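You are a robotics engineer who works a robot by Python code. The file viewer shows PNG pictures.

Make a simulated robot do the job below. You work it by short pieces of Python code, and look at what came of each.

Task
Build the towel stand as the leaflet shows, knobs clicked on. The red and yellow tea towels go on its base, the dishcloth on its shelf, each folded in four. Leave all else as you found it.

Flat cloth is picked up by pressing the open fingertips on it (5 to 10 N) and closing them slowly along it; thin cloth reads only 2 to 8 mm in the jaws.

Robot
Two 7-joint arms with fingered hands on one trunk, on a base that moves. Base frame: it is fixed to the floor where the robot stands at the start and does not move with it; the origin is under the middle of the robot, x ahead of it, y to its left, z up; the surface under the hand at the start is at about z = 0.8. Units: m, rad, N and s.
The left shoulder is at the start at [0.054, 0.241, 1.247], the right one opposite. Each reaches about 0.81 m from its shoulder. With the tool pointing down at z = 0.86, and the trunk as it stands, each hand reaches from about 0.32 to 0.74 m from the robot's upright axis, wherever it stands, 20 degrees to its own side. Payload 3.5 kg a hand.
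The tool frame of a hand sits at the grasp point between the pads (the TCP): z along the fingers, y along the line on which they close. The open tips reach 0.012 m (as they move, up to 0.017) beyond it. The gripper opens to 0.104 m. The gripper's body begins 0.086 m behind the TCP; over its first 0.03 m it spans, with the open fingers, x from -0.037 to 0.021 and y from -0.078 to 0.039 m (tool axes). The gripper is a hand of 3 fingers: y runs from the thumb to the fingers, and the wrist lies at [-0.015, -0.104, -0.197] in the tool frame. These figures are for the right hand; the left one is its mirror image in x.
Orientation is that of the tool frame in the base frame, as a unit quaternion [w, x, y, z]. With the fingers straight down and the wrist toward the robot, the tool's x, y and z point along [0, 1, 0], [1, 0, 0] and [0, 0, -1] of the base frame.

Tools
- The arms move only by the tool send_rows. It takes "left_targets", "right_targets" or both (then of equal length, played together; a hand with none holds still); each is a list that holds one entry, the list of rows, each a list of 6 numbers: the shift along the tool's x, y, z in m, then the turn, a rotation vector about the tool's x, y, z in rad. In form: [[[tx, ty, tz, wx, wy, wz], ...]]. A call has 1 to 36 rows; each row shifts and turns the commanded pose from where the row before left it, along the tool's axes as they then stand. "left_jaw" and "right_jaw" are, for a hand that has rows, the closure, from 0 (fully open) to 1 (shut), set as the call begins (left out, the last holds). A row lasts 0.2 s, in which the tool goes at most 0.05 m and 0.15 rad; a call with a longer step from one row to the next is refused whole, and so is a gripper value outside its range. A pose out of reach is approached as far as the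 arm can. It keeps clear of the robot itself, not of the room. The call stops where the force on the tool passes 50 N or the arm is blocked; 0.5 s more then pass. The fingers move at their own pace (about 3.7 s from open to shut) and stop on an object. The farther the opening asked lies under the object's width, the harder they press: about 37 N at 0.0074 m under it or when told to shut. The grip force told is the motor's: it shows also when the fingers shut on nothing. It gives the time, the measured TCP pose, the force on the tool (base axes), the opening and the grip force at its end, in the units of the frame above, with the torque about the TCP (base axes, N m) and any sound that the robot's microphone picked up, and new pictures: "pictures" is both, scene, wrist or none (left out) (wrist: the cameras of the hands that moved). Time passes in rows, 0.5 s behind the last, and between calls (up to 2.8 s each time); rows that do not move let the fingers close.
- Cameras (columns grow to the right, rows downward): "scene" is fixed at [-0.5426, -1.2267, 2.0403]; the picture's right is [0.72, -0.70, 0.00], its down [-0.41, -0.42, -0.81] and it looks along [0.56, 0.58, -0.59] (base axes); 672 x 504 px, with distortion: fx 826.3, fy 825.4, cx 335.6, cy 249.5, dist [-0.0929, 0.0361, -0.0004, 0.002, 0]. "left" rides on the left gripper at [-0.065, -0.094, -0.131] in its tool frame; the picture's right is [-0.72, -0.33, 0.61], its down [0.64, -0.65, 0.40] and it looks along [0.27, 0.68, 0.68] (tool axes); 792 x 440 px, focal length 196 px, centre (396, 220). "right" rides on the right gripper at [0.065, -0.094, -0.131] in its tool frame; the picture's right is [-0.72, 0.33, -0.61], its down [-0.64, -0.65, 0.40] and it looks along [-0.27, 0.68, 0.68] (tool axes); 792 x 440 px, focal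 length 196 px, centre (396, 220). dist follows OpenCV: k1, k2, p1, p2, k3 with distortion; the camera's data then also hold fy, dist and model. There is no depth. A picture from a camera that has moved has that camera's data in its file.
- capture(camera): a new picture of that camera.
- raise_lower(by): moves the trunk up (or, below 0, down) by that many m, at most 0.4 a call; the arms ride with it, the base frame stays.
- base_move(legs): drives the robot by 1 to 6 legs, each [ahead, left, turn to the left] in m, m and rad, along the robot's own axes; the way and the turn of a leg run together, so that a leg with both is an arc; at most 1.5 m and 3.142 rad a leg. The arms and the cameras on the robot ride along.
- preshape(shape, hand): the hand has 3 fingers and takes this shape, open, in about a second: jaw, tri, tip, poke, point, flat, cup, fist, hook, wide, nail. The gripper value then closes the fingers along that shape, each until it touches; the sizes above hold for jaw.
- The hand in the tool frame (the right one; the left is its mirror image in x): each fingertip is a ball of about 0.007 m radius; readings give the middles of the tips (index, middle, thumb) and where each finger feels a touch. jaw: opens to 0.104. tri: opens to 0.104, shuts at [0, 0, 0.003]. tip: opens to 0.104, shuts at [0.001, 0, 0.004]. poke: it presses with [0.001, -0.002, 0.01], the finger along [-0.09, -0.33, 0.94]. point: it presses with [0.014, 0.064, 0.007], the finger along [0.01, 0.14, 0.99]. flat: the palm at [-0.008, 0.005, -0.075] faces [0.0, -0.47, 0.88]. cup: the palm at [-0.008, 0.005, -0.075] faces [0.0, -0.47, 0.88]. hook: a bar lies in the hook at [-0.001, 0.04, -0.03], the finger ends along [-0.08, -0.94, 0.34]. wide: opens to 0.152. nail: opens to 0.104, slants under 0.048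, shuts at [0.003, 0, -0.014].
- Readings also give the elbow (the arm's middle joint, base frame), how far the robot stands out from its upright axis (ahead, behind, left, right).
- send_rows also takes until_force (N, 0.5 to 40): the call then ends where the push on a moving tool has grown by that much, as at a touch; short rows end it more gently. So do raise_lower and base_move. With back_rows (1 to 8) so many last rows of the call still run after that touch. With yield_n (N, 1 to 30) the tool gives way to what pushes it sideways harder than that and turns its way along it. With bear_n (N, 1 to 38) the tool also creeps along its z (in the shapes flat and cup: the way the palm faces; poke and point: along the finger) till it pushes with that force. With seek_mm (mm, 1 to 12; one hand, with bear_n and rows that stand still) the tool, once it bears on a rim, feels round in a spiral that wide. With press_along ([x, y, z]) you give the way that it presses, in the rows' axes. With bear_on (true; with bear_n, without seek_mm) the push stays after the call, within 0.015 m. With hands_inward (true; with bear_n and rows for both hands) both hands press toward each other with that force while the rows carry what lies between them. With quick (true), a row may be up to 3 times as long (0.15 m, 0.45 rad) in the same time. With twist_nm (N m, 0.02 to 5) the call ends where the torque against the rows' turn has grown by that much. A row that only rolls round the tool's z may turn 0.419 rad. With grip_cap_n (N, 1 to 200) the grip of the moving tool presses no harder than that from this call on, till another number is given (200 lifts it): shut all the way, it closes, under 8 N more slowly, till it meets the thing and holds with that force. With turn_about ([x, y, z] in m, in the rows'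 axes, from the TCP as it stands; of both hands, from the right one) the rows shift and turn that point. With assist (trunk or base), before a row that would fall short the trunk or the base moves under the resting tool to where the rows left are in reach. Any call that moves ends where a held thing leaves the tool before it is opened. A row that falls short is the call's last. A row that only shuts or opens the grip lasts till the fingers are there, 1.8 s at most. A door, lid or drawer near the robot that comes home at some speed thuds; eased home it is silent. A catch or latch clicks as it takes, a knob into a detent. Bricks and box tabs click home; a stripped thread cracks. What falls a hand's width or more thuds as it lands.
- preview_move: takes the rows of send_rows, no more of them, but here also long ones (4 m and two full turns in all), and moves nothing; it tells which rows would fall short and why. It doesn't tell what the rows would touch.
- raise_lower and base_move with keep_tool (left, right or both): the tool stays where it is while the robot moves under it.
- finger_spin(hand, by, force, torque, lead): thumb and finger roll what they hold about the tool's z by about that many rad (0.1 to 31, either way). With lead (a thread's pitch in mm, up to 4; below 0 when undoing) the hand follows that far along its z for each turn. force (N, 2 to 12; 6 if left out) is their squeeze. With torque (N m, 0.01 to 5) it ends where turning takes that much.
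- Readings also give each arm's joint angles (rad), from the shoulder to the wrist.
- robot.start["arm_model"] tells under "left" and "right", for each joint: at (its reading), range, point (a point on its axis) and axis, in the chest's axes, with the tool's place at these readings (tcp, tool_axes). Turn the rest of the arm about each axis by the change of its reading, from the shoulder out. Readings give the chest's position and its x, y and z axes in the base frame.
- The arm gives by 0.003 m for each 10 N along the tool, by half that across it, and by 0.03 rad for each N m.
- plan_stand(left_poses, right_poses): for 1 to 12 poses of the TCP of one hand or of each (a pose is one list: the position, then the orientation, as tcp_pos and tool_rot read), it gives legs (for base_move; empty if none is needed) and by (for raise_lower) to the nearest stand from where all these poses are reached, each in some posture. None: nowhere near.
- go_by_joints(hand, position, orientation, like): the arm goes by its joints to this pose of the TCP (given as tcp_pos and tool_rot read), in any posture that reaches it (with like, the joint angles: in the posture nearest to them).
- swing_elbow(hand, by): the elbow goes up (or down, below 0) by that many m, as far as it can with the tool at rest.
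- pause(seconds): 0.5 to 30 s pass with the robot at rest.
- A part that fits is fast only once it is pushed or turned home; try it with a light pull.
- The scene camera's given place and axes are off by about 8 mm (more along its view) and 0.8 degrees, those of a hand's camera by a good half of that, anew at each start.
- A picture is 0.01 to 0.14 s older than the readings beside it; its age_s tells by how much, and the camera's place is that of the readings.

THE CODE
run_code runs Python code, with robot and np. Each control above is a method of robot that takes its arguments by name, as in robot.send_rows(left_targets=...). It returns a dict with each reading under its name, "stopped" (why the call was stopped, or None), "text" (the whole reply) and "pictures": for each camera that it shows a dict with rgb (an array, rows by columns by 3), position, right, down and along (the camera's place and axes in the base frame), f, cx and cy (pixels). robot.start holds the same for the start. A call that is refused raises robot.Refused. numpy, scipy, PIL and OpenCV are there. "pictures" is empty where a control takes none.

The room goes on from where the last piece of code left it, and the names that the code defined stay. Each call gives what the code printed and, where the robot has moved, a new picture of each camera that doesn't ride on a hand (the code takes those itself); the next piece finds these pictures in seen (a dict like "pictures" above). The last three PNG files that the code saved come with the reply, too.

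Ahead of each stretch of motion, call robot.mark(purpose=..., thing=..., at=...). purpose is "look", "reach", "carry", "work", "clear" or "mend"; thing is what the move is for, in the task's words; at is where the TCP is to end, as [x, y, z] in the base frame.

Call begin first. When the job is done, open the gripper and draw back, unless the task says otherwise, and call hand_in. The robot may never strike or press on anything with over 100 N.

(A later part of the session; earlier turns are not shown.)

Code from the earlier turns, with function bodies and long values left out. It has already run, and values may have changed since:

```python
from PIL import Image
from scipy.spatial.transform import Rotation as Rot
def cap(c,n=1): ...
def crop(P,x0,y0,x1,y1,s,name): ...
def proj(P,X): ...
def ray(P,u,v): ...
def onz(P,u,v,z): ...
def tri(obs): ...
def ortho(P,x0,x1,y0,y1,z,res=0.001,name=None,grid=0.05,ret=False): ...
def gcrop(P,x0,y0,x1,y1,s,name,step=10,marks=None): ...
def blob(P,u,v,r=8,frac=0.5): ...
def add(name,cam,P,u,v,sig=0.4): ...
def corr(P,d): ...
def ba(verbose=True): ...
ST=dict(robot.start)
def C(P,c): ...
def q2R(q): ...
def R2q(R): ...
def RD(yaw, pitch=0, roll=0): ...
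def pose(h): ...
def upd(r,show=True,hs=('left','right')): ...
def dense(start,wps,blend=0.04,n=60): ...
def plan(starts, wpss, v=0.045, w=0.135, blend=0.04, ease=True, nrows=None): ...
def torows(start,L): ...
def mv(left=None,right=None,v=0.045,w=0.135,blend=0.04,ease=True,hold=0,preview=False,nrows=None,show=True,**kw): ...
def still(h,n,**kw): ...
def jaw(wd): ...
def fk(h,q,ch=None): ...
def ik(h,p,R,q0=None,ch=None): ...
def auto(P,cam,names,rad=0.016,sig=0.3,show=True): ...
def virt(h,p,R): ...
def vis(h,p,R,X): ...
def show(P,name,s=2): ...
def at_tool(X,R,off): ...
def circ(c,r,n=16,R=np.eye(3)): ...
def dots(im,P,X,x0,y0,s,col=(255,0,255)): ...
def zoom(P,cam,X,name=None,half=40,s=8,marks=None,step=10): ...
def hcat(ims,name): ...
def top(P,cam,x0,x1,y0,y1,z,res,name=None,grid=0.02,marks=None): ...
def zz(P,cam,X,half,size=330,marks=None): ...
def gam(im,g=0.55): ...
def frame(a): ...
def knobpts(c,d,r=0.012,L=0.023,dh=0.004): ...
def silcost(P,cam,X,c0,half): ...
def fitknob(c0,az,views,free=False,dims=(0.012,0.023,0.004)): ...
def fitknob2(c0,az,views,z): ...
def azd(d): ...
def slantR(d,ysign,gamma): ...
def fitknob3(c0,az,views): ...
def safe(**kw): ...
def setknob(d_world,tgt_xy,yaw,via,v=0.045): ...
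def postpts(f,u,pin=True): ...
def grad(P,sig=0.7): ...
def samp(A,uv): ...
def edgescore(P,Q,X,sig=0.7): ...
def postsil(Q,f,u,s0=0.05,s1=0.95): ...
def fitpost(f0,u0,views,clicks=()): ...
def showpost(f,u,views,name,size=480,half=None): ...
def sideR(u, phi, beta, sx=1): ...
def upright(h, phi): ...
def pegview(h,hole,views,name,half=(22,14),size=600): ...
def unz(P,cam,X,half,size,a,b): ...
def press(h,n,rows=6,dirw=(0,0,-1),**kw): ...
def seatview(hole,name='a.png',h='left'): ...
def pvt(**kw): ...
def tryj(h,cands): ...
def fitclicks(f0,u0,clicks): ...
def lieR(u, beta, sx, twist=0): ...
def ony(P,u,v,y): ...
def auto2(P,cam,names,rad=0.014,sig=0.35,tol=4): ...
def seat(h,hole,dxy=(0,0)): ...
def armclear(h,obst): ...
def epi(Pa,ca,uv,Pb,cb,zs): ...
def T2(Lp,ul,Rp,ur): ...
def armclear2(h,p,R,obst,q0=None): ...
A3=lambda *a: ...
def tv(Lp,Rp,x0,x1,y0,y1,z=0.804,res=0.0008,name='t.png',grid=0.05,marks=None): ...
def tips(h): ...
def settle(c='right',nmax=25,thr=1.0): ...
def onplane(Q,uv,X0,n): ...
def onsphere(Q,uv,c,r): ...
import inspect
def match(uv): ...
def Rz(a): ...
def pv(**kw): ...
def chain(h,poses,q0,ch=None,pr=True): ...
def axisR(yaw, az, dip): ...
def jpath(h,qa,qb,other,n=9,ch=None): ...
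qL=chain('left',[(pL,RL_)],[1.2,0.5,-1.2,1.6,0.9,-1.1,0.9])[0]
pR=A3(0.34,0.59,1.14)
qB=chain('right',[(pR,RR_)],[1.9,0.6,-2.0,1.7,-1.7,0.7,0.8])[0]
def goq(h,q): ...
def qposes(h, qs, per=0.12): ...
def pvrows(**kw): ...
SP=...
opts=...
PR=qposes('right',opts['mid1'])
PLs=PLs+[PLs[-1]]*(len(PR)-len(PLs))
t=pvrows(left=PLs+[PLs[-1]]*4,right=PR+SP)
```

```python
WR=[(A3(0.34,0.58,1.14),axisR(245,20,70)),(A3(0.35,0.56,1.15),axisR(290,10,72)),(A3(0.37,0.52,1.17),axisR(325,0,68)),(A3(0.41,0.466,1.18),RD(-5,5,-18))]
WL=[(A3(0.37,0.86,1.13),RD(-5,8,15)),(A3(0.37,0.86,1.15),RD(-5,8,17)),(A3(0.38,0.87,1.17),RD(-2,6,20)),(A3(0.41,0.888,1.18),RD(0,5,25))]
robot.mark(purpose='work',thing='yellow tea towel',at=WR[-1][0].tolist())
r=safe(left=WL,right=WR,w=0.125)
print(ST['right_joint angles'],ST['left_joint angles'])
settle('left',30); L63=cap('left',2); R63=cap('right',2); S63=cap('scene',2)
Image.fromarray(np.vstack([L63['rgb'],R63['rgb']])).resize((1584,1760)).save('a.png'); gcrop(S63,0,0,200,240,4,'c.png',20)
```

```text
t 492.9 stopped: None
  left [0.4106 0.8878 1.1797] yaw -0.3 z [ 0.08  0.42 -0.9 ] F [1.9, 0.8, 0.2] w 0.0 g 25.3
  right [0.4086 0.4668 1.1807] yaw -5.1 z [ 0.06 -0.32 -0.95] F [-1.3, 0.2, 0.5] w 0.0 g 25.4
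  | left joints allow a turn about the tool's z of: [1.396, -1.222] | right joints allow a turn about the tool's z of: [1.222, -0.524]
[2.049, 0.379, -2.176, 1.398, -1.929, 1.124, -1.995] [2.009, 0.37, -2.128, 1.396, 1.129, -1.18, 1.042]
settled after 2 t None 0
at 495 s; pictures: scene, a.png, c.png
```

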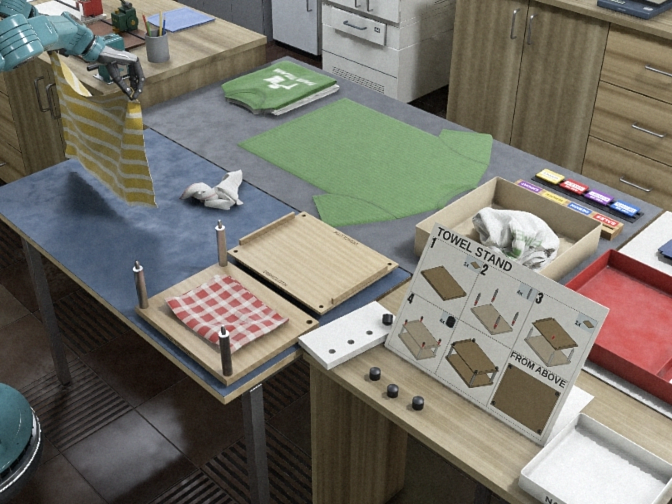

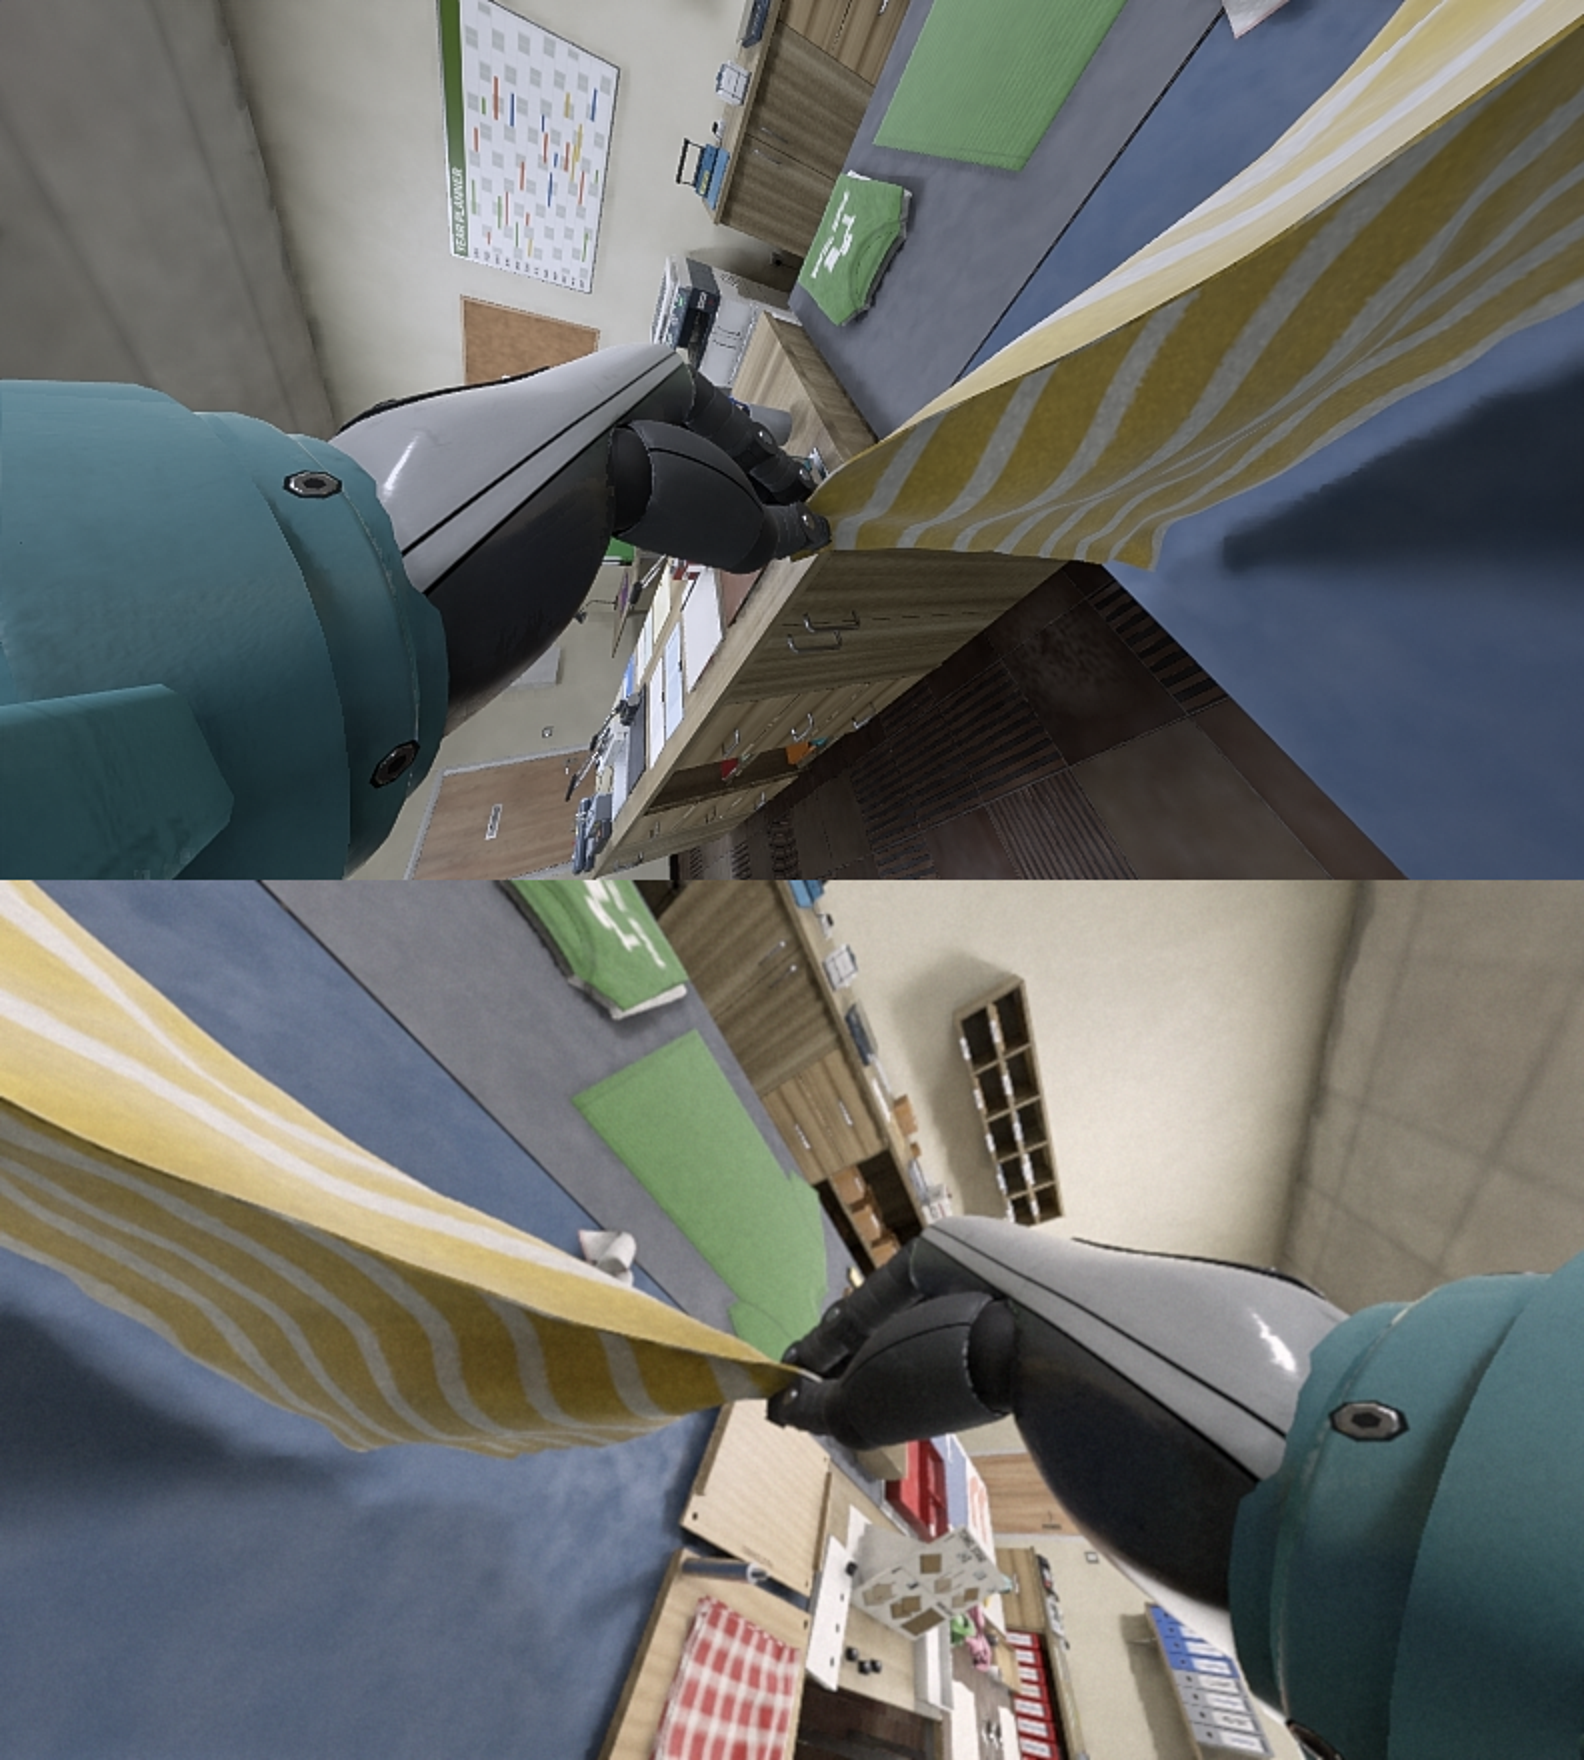

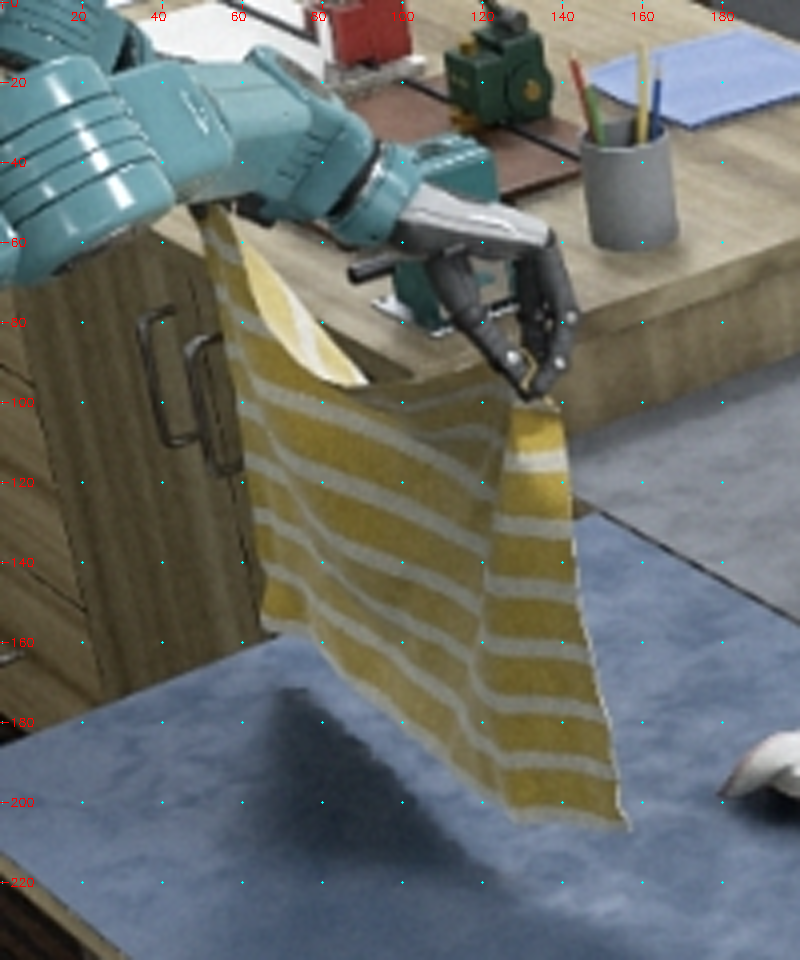

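```python
QL=C(L63,'left'); QS=C(S63,'scene'); QR=C(R63,'right')
hemL=np.array([(880,443),(950,408),(1030,372),(1120,330),(1200,288),(1280,240),(1350,195),(1430,142),(1510,85),(1583,28)])/2.
hemS=np.array([(57,53),(60,62),(63,72),(68,83),(74,90),(82,94.5),(92,96),(103,95),(115,91),(124,89)],float)
from scipy.interpolate import interp1d
fL=interp1d(np.arange(len(hemL)),hemL,axis=0); pts=[]
for uv in hemS[1:7]:
    best=None
    for t in np.linspace(0,len(hemL)-1,200):
        X,e=tri([(QS,*uv),(QL,*fL(t))]); s=np.abs(e[0]).sum()
        if best is None or s<best[0]: best=(s,X)
    print(uv,round(best[0],1),np.round(best[1],3))
print(tri([(QS,156.5,207),(QR,255,288)]),tri([(QS,65,157),(QL,576,284)]))
```

```text
[60. 62.] 0.0 [0.4   0.823 1.165]
[63. 72.] 0.0 [0.387 0.788 1.15 ]
[68. 83.] 0.0 [0.379 0.751 1.132]
[74. 90.] 0.0 [0.39  0.746 1.109]
[82.  94.5] 0.0 [0.425 0.775 1.075]
[92. 96.] 0.0 [0.478 0.824 1.037]
(array([0.41897898, 0.43935124, 0.85969119]), [array([ 0.2, -0.1]), array([-0.3,  0.2])]) (array([0.39973229, 0.91051851, 0.8333777 ]), [array([ 0.3, -0.1]), array([0.3, 0.6])])
at 495 s; pictures: none, as the robot has not moved
```

```python
yR,yL=0.4555,0.8985
def both(x,z,pitch,rr=-33,rl=27): return (A3(x,yL,z),RD(0,pitch,rl)),(A3(x,yR,z),RD(0,pitch,rr))
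seq=[both(0.425,1.17,5),both(0.385,1.12,5),both(0.19,0.93,5)]
print(pv(left=[s[0] for s in seq],right=[s[1] for s in seq]))
qs=chain('right',[s[1] for s in seq],ST['right_joint angles'])
ch=(np.array(ST['chest position'])+[0.115,0,0],np.array(ST['chest axes']).T)
chain('right',[both(0.305,0.93,5)[1],both(0.375,0.825,-12)[1]],qs[-1],ch);
```

```text
OK
[0.425 0.456 1.17 ] [ 2.01  0.25 -2.26  1.28 -1.99  1.17 -2.12] 0.0 0.0 elbow [0.1  0.38 1.43] forearm down 20
[0.385 0.456 1.12 ] [ 1.98  0.3  -2.3   1.5  -2.12  1.21 -1.9 ] 0.0 0.0 elbow [0.1  0.37 1.42] forearm down 29
[0.19  0.456 0.93 ] [ 1.58  0.3  -2.46  1.99 -2.58  1.59 -1.2 ] 0.0 0.0 elbow [0.11 0.36 1.3 ] forearm down 47
[0.305 0.456 0.93 ] [ 1.58  0.3  -2.46  1.99 -2.58  1.59 -1.2 ] 0.0 0.0 elbow [0.23 0.36 1.3 ] forearm down 47
[0.375 0.456 0.825] [ 1.35  0.19 -2.37  1.26 -2.31  1.1  -1.73] 0.0 0.0 elbow [0.22 0.4  1.23] forearm down 51
at 495 s; pictures: scene
```

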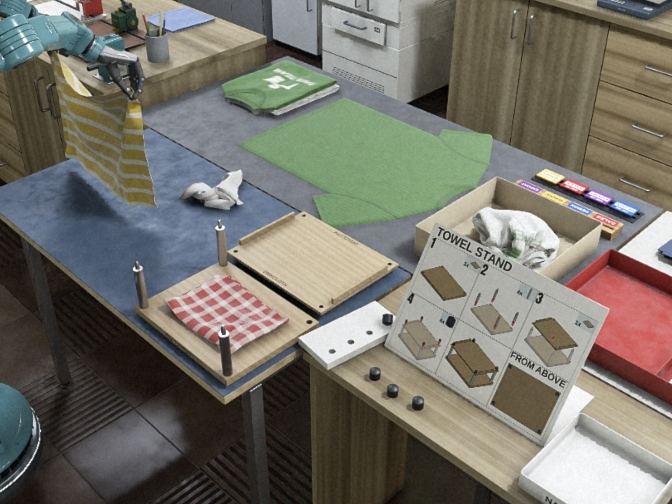

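```python
seq=[both(0.425,1.17,5,-30,26),both(0.385,1.12,5,-30,26),both(0.19,0.93,5,-28,26)]
robot.mark(purpose='work',thing='yellow tea towel (first fold)',at=[0.425,yR,1.17])
r=safe(left=[seq[0][0]],right=[seq[0][1]],v=0.012,w=0.07)
settle('left',30); L64=cap('left',2); R64=cap('right',2); S64=cap('scene',2)
Image.fromarray(np.vstack([L64['rgb'],R64['rgb']])).resize((1188,1320)).save('a.png'); gcrop(S64,0,0,200,240,4,'c.png',20)
```

```text
t 496.0 stopped: None
  left [0.4251 0.8981 1.1694] yaw -0.2 z [ 0.08  0.44 -0.9 ] F [2.0, -0.6, 0.7] w 0.0 g 24.5
  right [0.4259 0.4554 1.1696] yaw 0.3 z [ 0.08 -0.5  -0.86] F [-1.2, 0.5, 0.8] w 0.0 g 24.9
  | left joints allow a turn about the tool's z of: [1.222, -1.222] | right joints allow a turn about the tool's z of: [1.222, -0.524]
settled after 5 t None 0
at 497 s; pictures: scene, a.png, c.png
```

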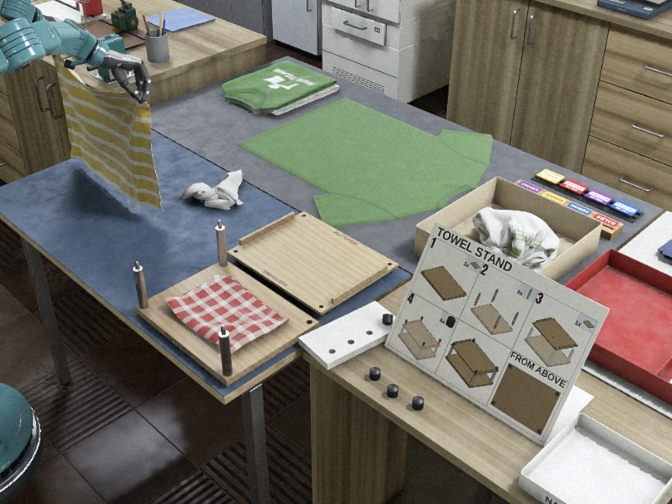

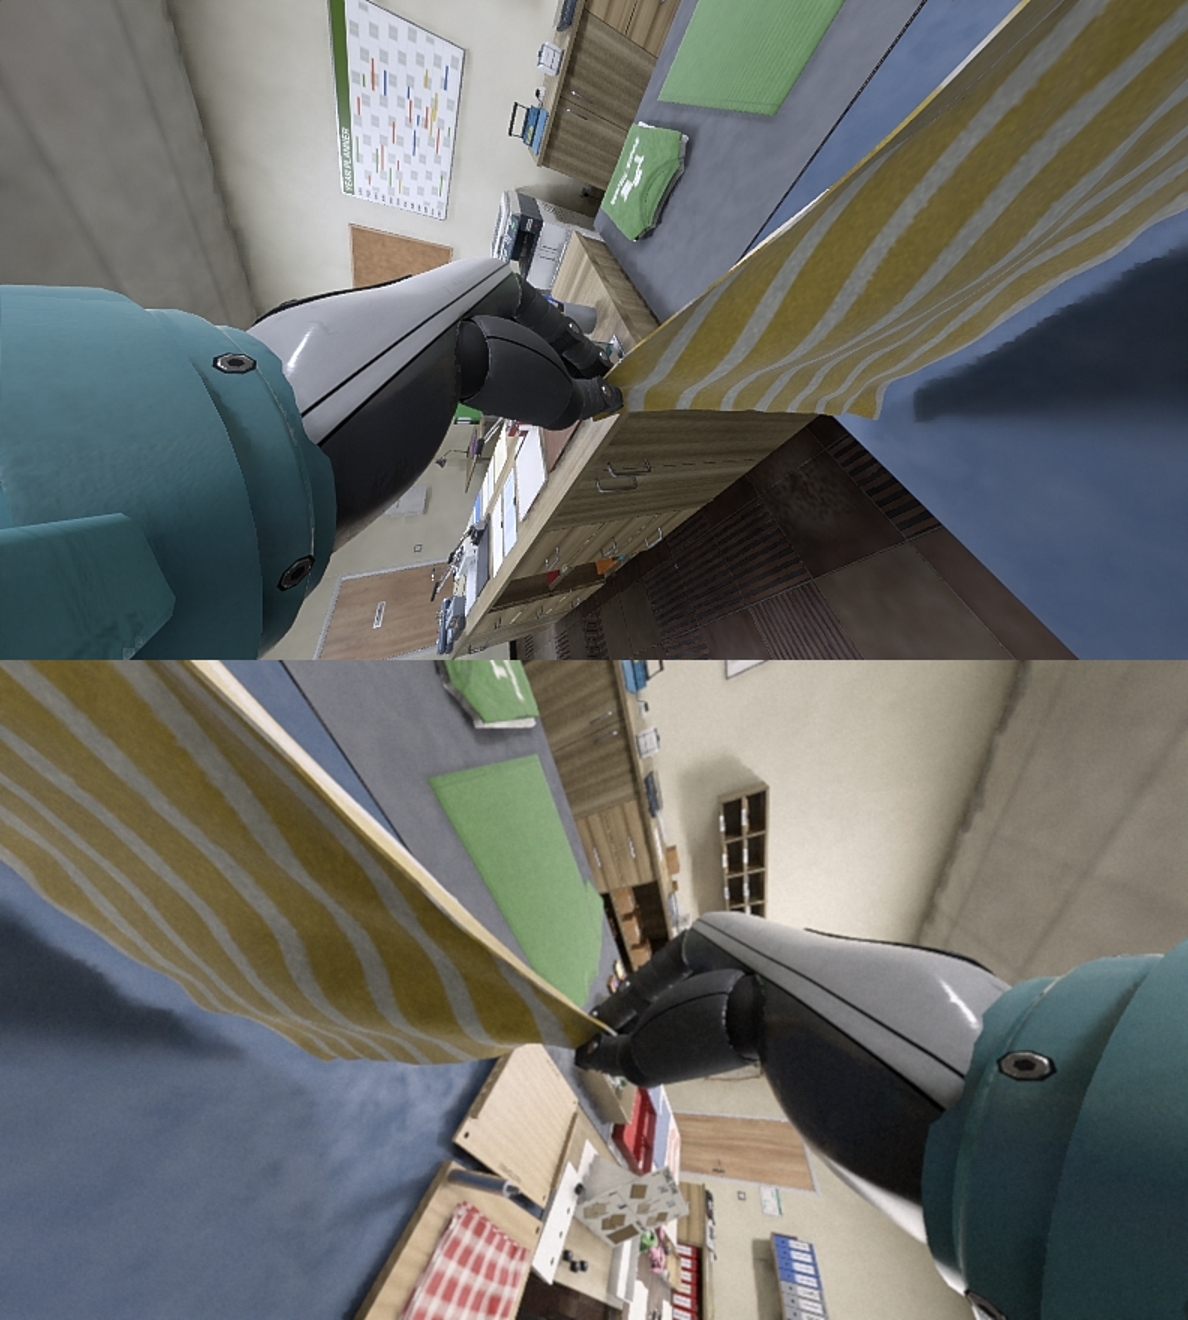

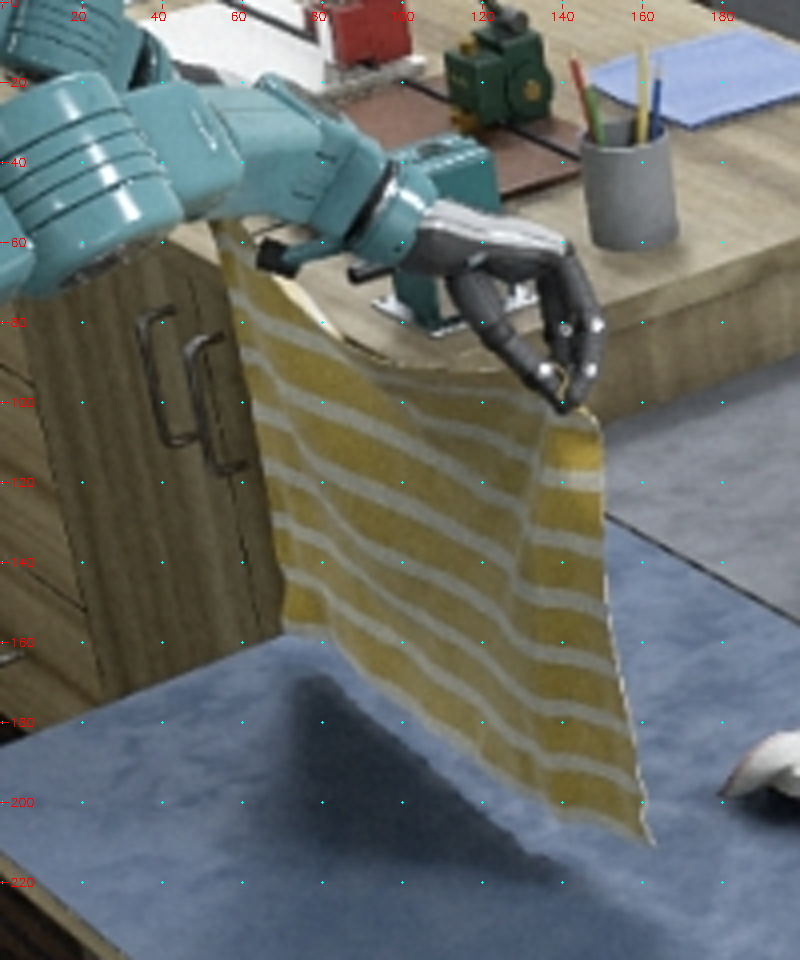

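```python
yR,yL=0.4525,0.9015
seq=[both(0.385,1.125,5,-30,26),both(0.19,0.93,5,-28,26)]
robot.mark(purpose='work',thing='yellow tea towel (first fold)',at=[0.19,yR,0.93])
r=safe(left=[s[0] for s in seq],right=[s[1] for s in seq],v=0.025)
print(ST['right_joint angles'])
settle('left',30); L65=cap('left',2); R65=cap('right',2); S65=cap('scene',2)
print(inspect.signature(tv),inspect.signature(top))
Image.fromarray(np.vstack([L65['rgb'],R65['rgb']])).resize((1188,1320)).save('a.png'); gcrop(S65,0,80,220,280,4,'c.png',20)
top(S65,'scene',0.1,0.55,0.38,0.98,0.803,0.0007,'b.png',0.05)
```

```text
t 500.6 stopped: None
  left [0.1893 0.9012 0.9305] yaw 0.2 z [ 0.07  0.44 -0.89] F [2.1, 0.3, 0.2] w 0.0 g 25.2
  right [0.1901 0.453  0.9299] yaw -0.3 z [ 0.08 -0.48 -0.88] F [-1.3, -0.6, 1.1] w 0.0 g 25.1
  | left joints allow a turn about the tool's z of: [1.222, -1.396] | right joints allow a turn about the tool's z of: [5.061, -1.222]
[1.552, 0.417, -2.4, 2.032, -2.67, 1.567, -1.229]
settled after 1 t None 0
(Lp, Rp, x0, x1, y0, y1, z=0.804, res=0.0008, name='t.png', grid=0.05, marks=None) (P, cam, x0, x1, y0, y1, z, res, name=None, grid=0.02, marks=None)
at 501 s; pictures: scene, a.png, c.png, b.png
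```

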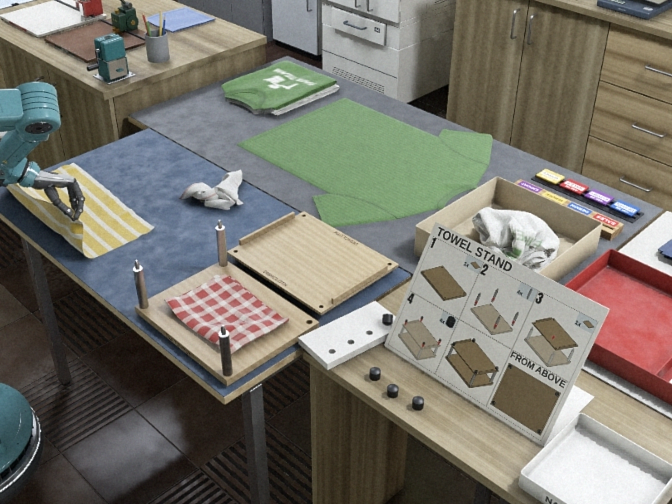

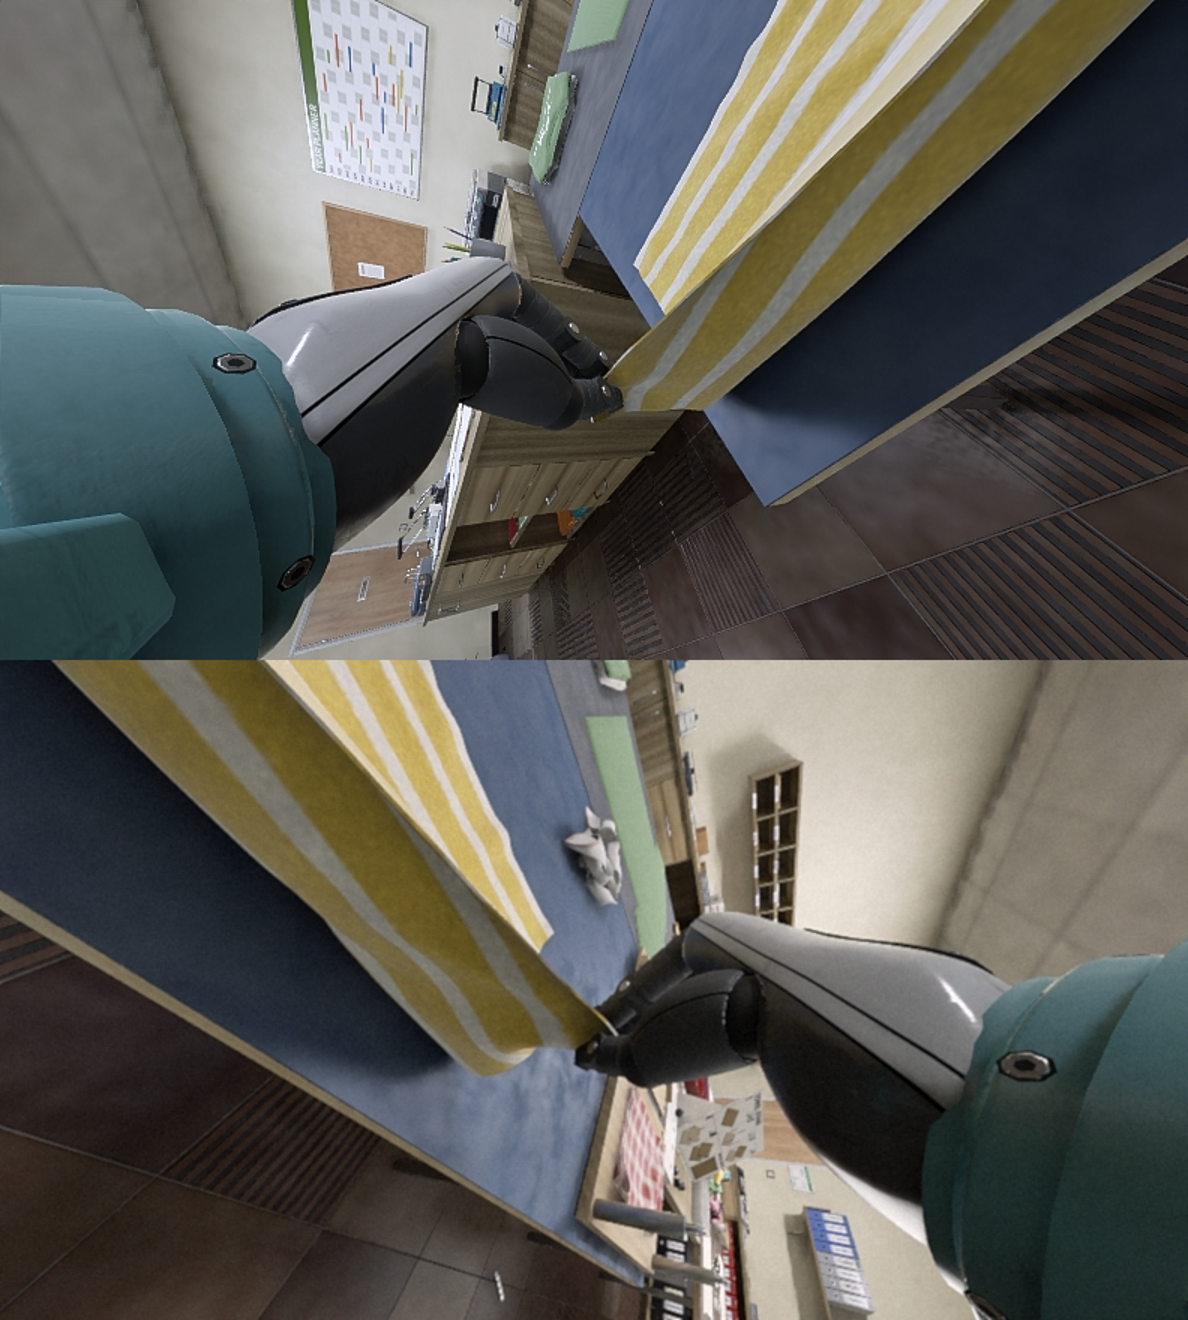

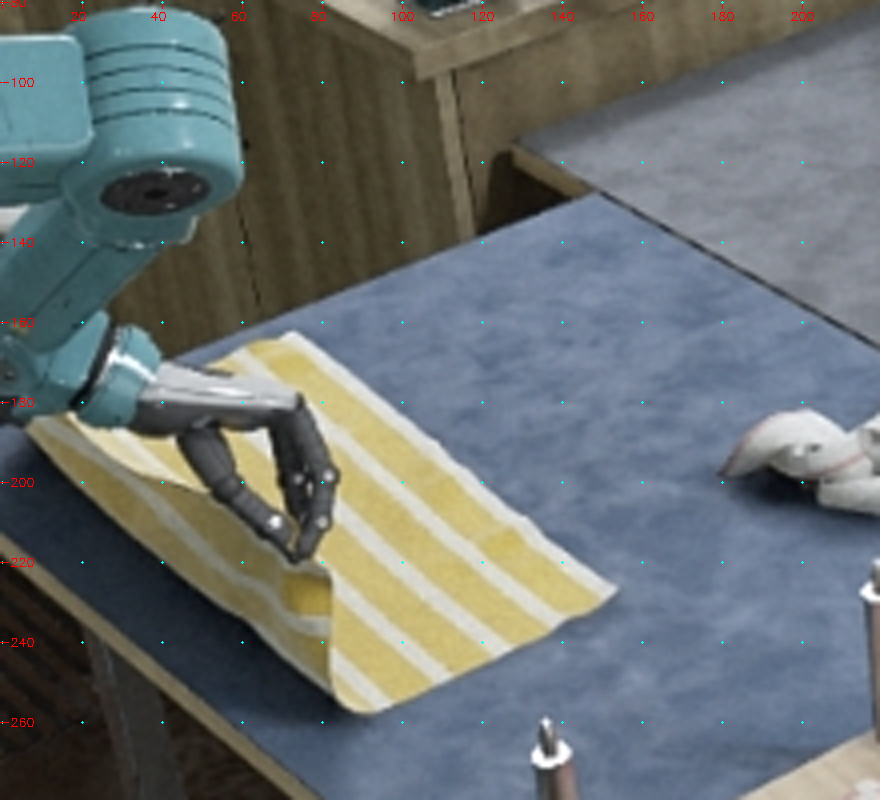

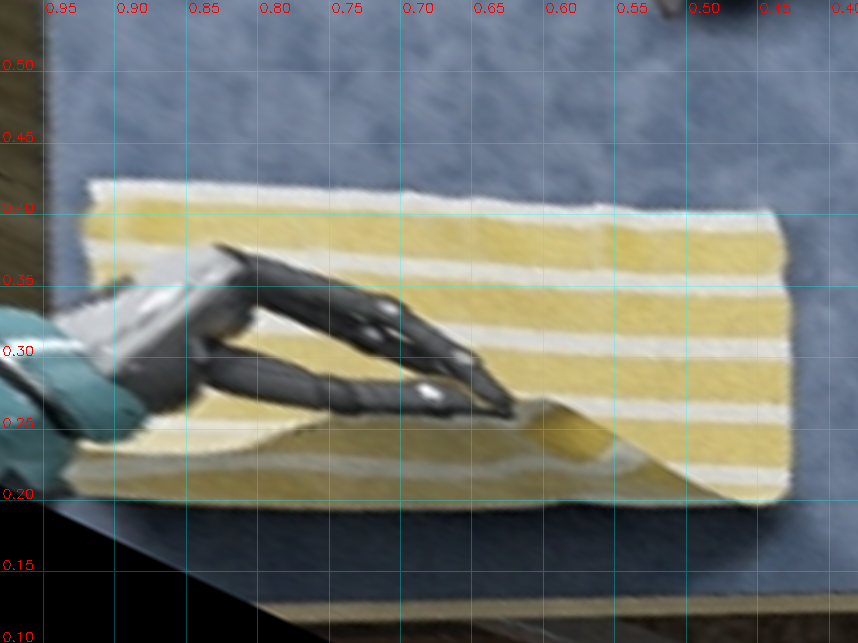

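```python
QL=C(L65,'left'); QR=C(R65,'right'); QS=C(S65,'scene')
a=gcrop(L65,400,150,470,220,8,None); b=gcrop(R65,330,140,400,210,8,None); Image.fromarray(np.hstack([a,b])).save('a.png')
print(tri([(QL,423.5,176.5),(QS,72,162.3)]),onz(QL,423.5,176.5,0.803))
print(tri([(QR,368.5,182.5),(QS,154,227)]),onz(QR,368.5,182.5,0.803))
```

```text
(array([0.41968233, 0.91627806, 0.80246714]), [array([-0.9, -0.1]), array([-0.1,  0.6])]) [0.41555506 0.91438599 0.803     ]
(array([0.39677708, 0.43105601, 0.80741122]), [array([ 0.6, -0.5]), array([-0.2,  0.6])]) [0.40078917 0.42840867 0.803     ]
at 501 s; pictures: a.png
```

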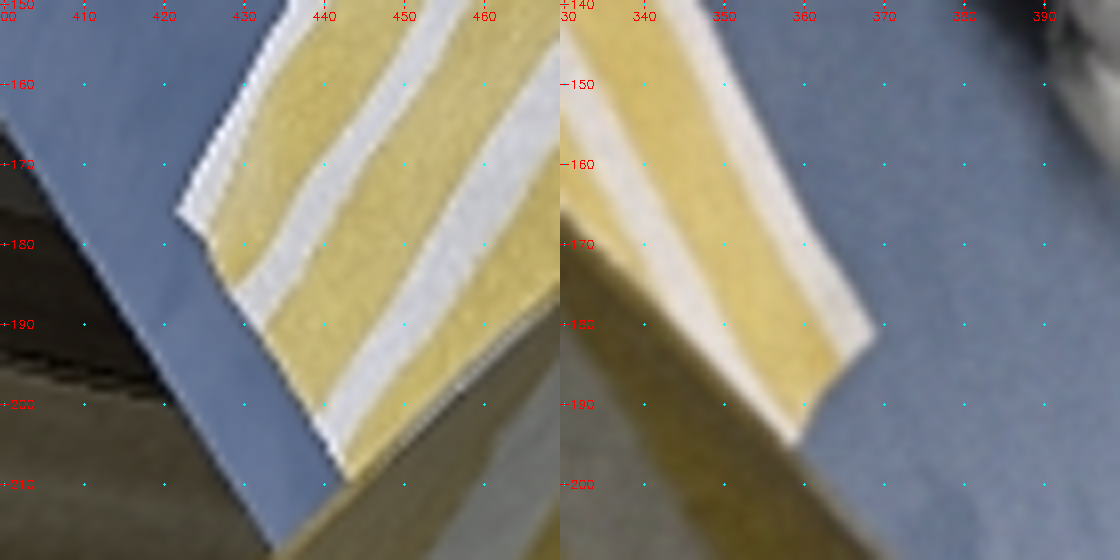

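```python
robot.mark(purpose='work',thing='yellow tea towel (first fold)',at=[0.377,0.449,0.825])
upd(robot.base_move(legs=[[0.11,0,0]])); print(ST['robot x, y, heading'])
WL=[(A3(0.362,0.9,0.885),RD(0,-4,24)),(A3(0.399,0.899,0.825),RD(-2,-12,22))]
WR=[(A3(0.345,0.451,0.885),RD(-2,-4,-26)),(A3(0.377,0.449,0.825),RD(-2,-12,-24))]
r=safe(left=WL,right=WR,v=0.022)
L66=cap('left',2); R66=cap('right',2); S66=cap('scene',2)
Image.fromarray(np.vstack([L66['rgb'],R66['rgb']])).resize((1188,1320)).save('a.png'); gcrop(S66,0,80,220,280,4,'c.png',20)
```

```text
t 502.6 stopped: None
  left [0.2993 0.9017 0.931 ] yaw 0.2 z [ 0.07  0.44 -0.89] F [2.2, 0.0, -0.1] w 0.0 g 25.5
  right [0.3006 0.4526 0.9303] yaw -0.0 z [ 0.08 -0.47 -0.88] F [-1.7, -0.4, 0.6] w 0.0 g 25.3
[-0.1096, 0.6696, 0.0]
t 505.5 stopped: None
  left [0.3987 0.8992 0.8248] yaw -1.9 z [-0.18  0.38 -0.91] F [2.0, -0.1, -0.1] w 0.0 g 25.1
  right [0.3765 0.4491 0.8247] yaw -2.2 z [-0.2  -0.4  -0.89] F [-1.3, 0.4, 0.2] w 0.0 g 25.1
  | left joints allow a turn about the tool's z of: [0.524, -1.047] | right joints allow a turn about the tool's z of: [1.047, -0.698]
at 506 s; pictures: scene, a.png, c.png
```

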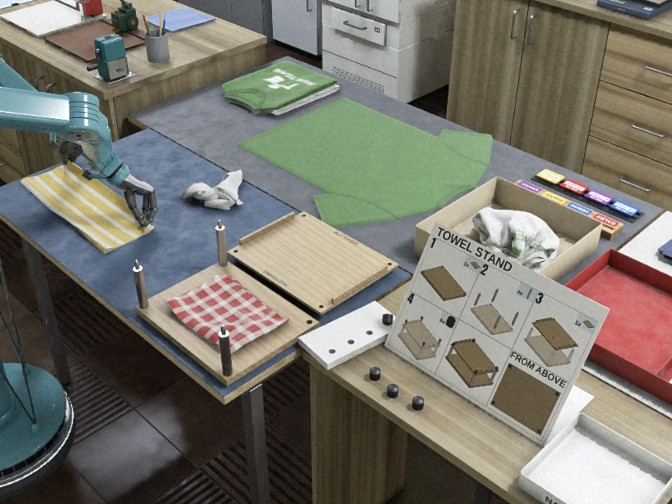

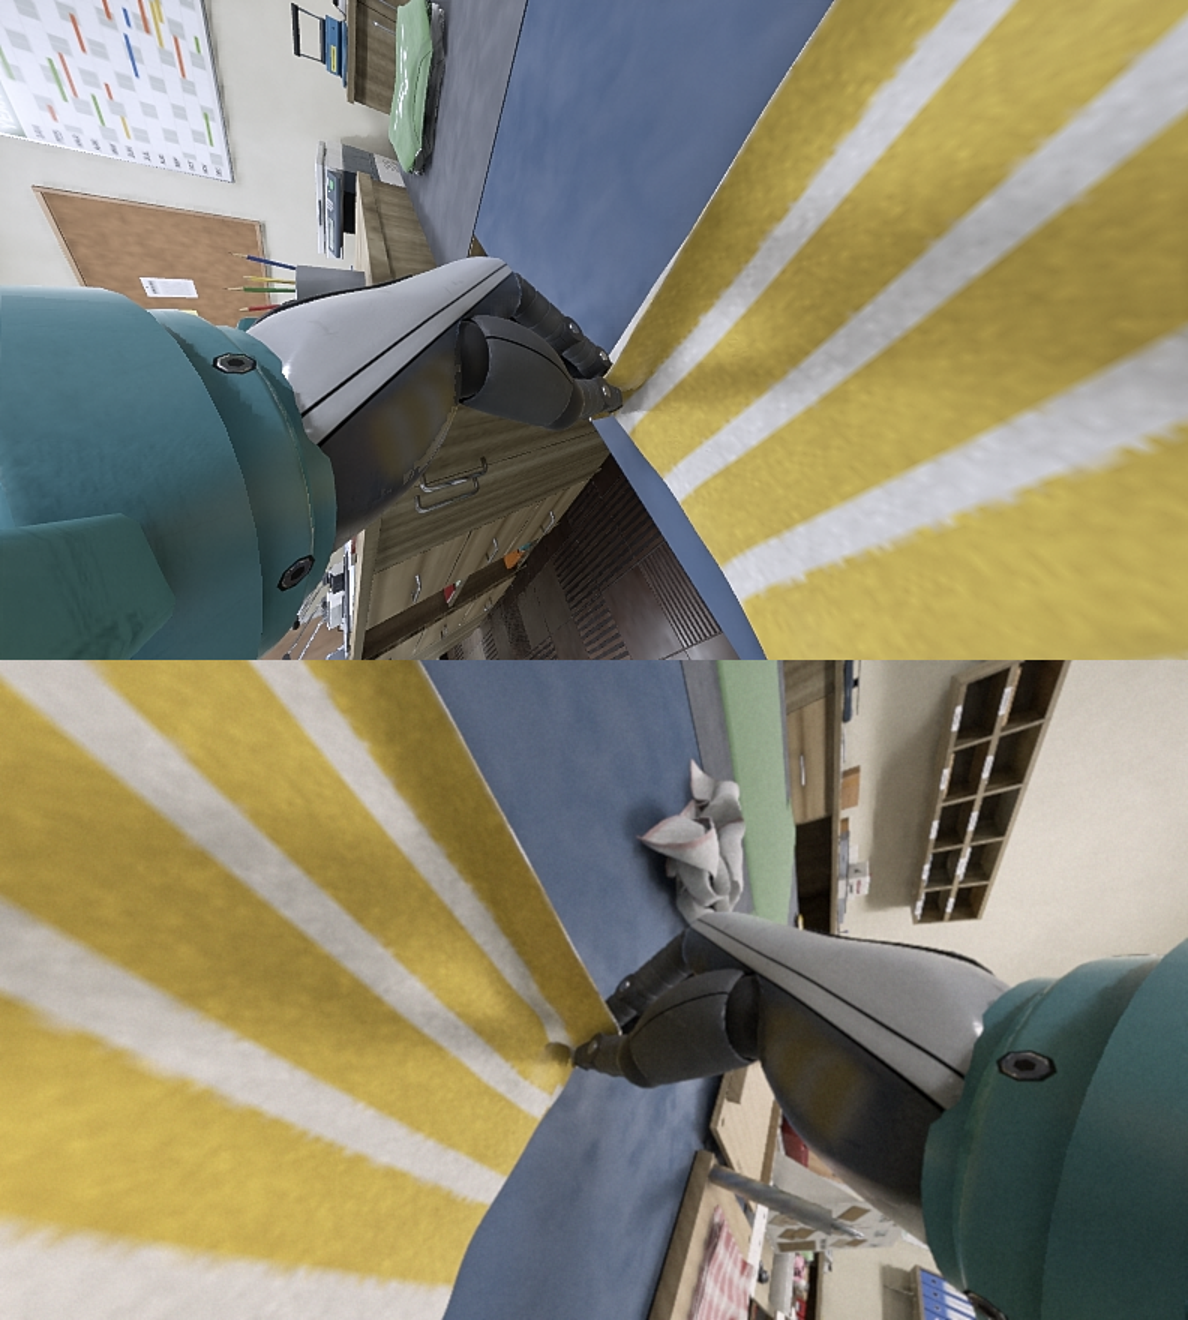

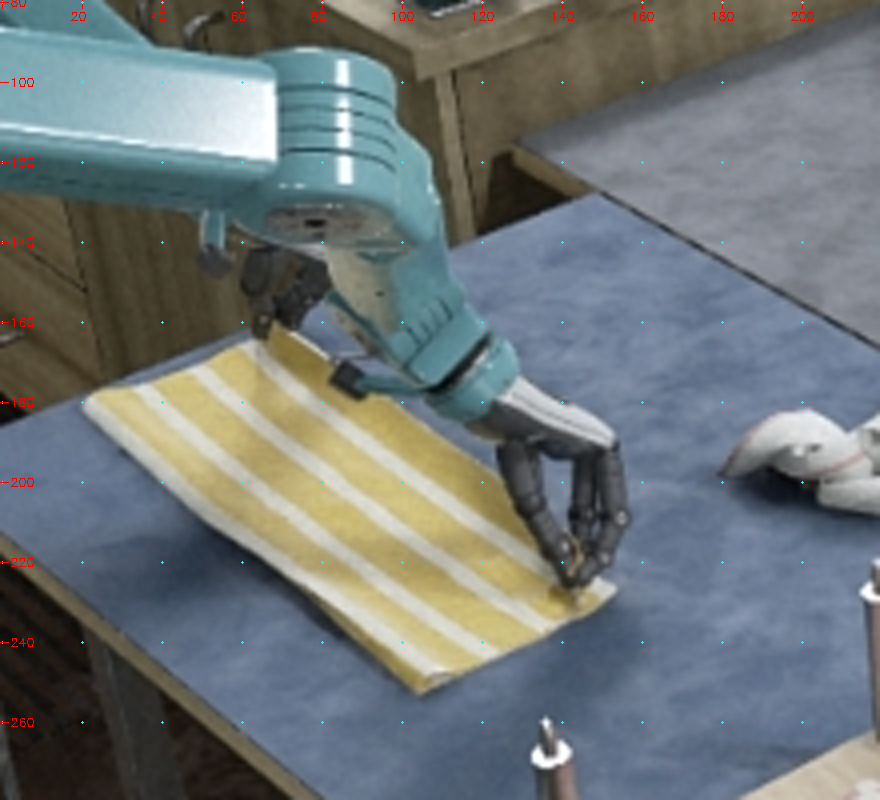

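```python
robot.mark(purpose='clear',thing='yellow tea towel',at=[0.42,0.44,0.93])
still('both',1,left_jaw=jaw(0.028),right_jaw=jaw(0.028))
(pl,Rl),(pr,Rr)=pose('left'),pose('right')
r=safe(left=[(pl+A3(0.045,0.012,0.0),Rl),(pl+A3(0.045,0.012,0.05),Rl),(A3(0.38,0.86,0.96),RD(-20,0,10))],right=[(pr+A3(0.045,-0.012,0.0),Rr),(pr+A3(0.045,-0.012,0.05),Rr),(A3(0.39,0.46,0.96),RD(-10,-5,-10))],v=0.025,blend=0.012,left_jaw=jaw(0.028),right_jaw=jaw(0.028))
L67=cap('left',2); R67=cap('right',2); S67=cap('scene',2)
tv(L67,R67,0.18,0.47,0.39,0.96,0.805,0.0005,'a.png'); top(S67,'scene',0.18,0.47,0.39,0.96,0.805,0.0005,'b.png',0.05); print(ST['right_joint angles'])
```

```text
t 506.8 stopped: None
  left [0.3988 0.8994 0.8248] yaw -2.0 z [-0.18  0.38 -0.91] F [2.0, 0.1, -0.4] w 0.0295 g 0.2
  right [0.3765 0.4491 0.8247] yaw -2.1 z [-0.2  -0.4  -0.89] F [-1.1, 0.2, 0.4] w 0.0286 g 0.1
  | left_mean force: [1.97, -0.04, -0.26] | right_mean force: [-1.04, 0.1, 0.22] | left joints allow a turn about the tool's z of: [0.524, -1.047] | right joints allow a turn about the tool's z of: [1.047, -0.698]
t 509.5 stopped: None
  left [0.3805 0.859  0.9607] yaw -20.1 z [ 0.06  0.16 -0.98] F [1.7, 1.0, 0.1] w 0.0295 g 0.0
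  right [0.3908 0.4597 0.96  ] yaw -9.8 z [-0.12 -0.15 -0.98] F [-0.3, 0.4, 0.1] w 0.0282 g 0.0
  | left joints allow a turn about the tool's z of: [0.524, -2.443] | right joints allow a turn about the tool's z of: [1.92, -0.698]
[1.592, 0.609, -2.1, 1.744, -2.339, 1.147, -1.557]
at 509 s; pictures: scene, a.png, b.png
```

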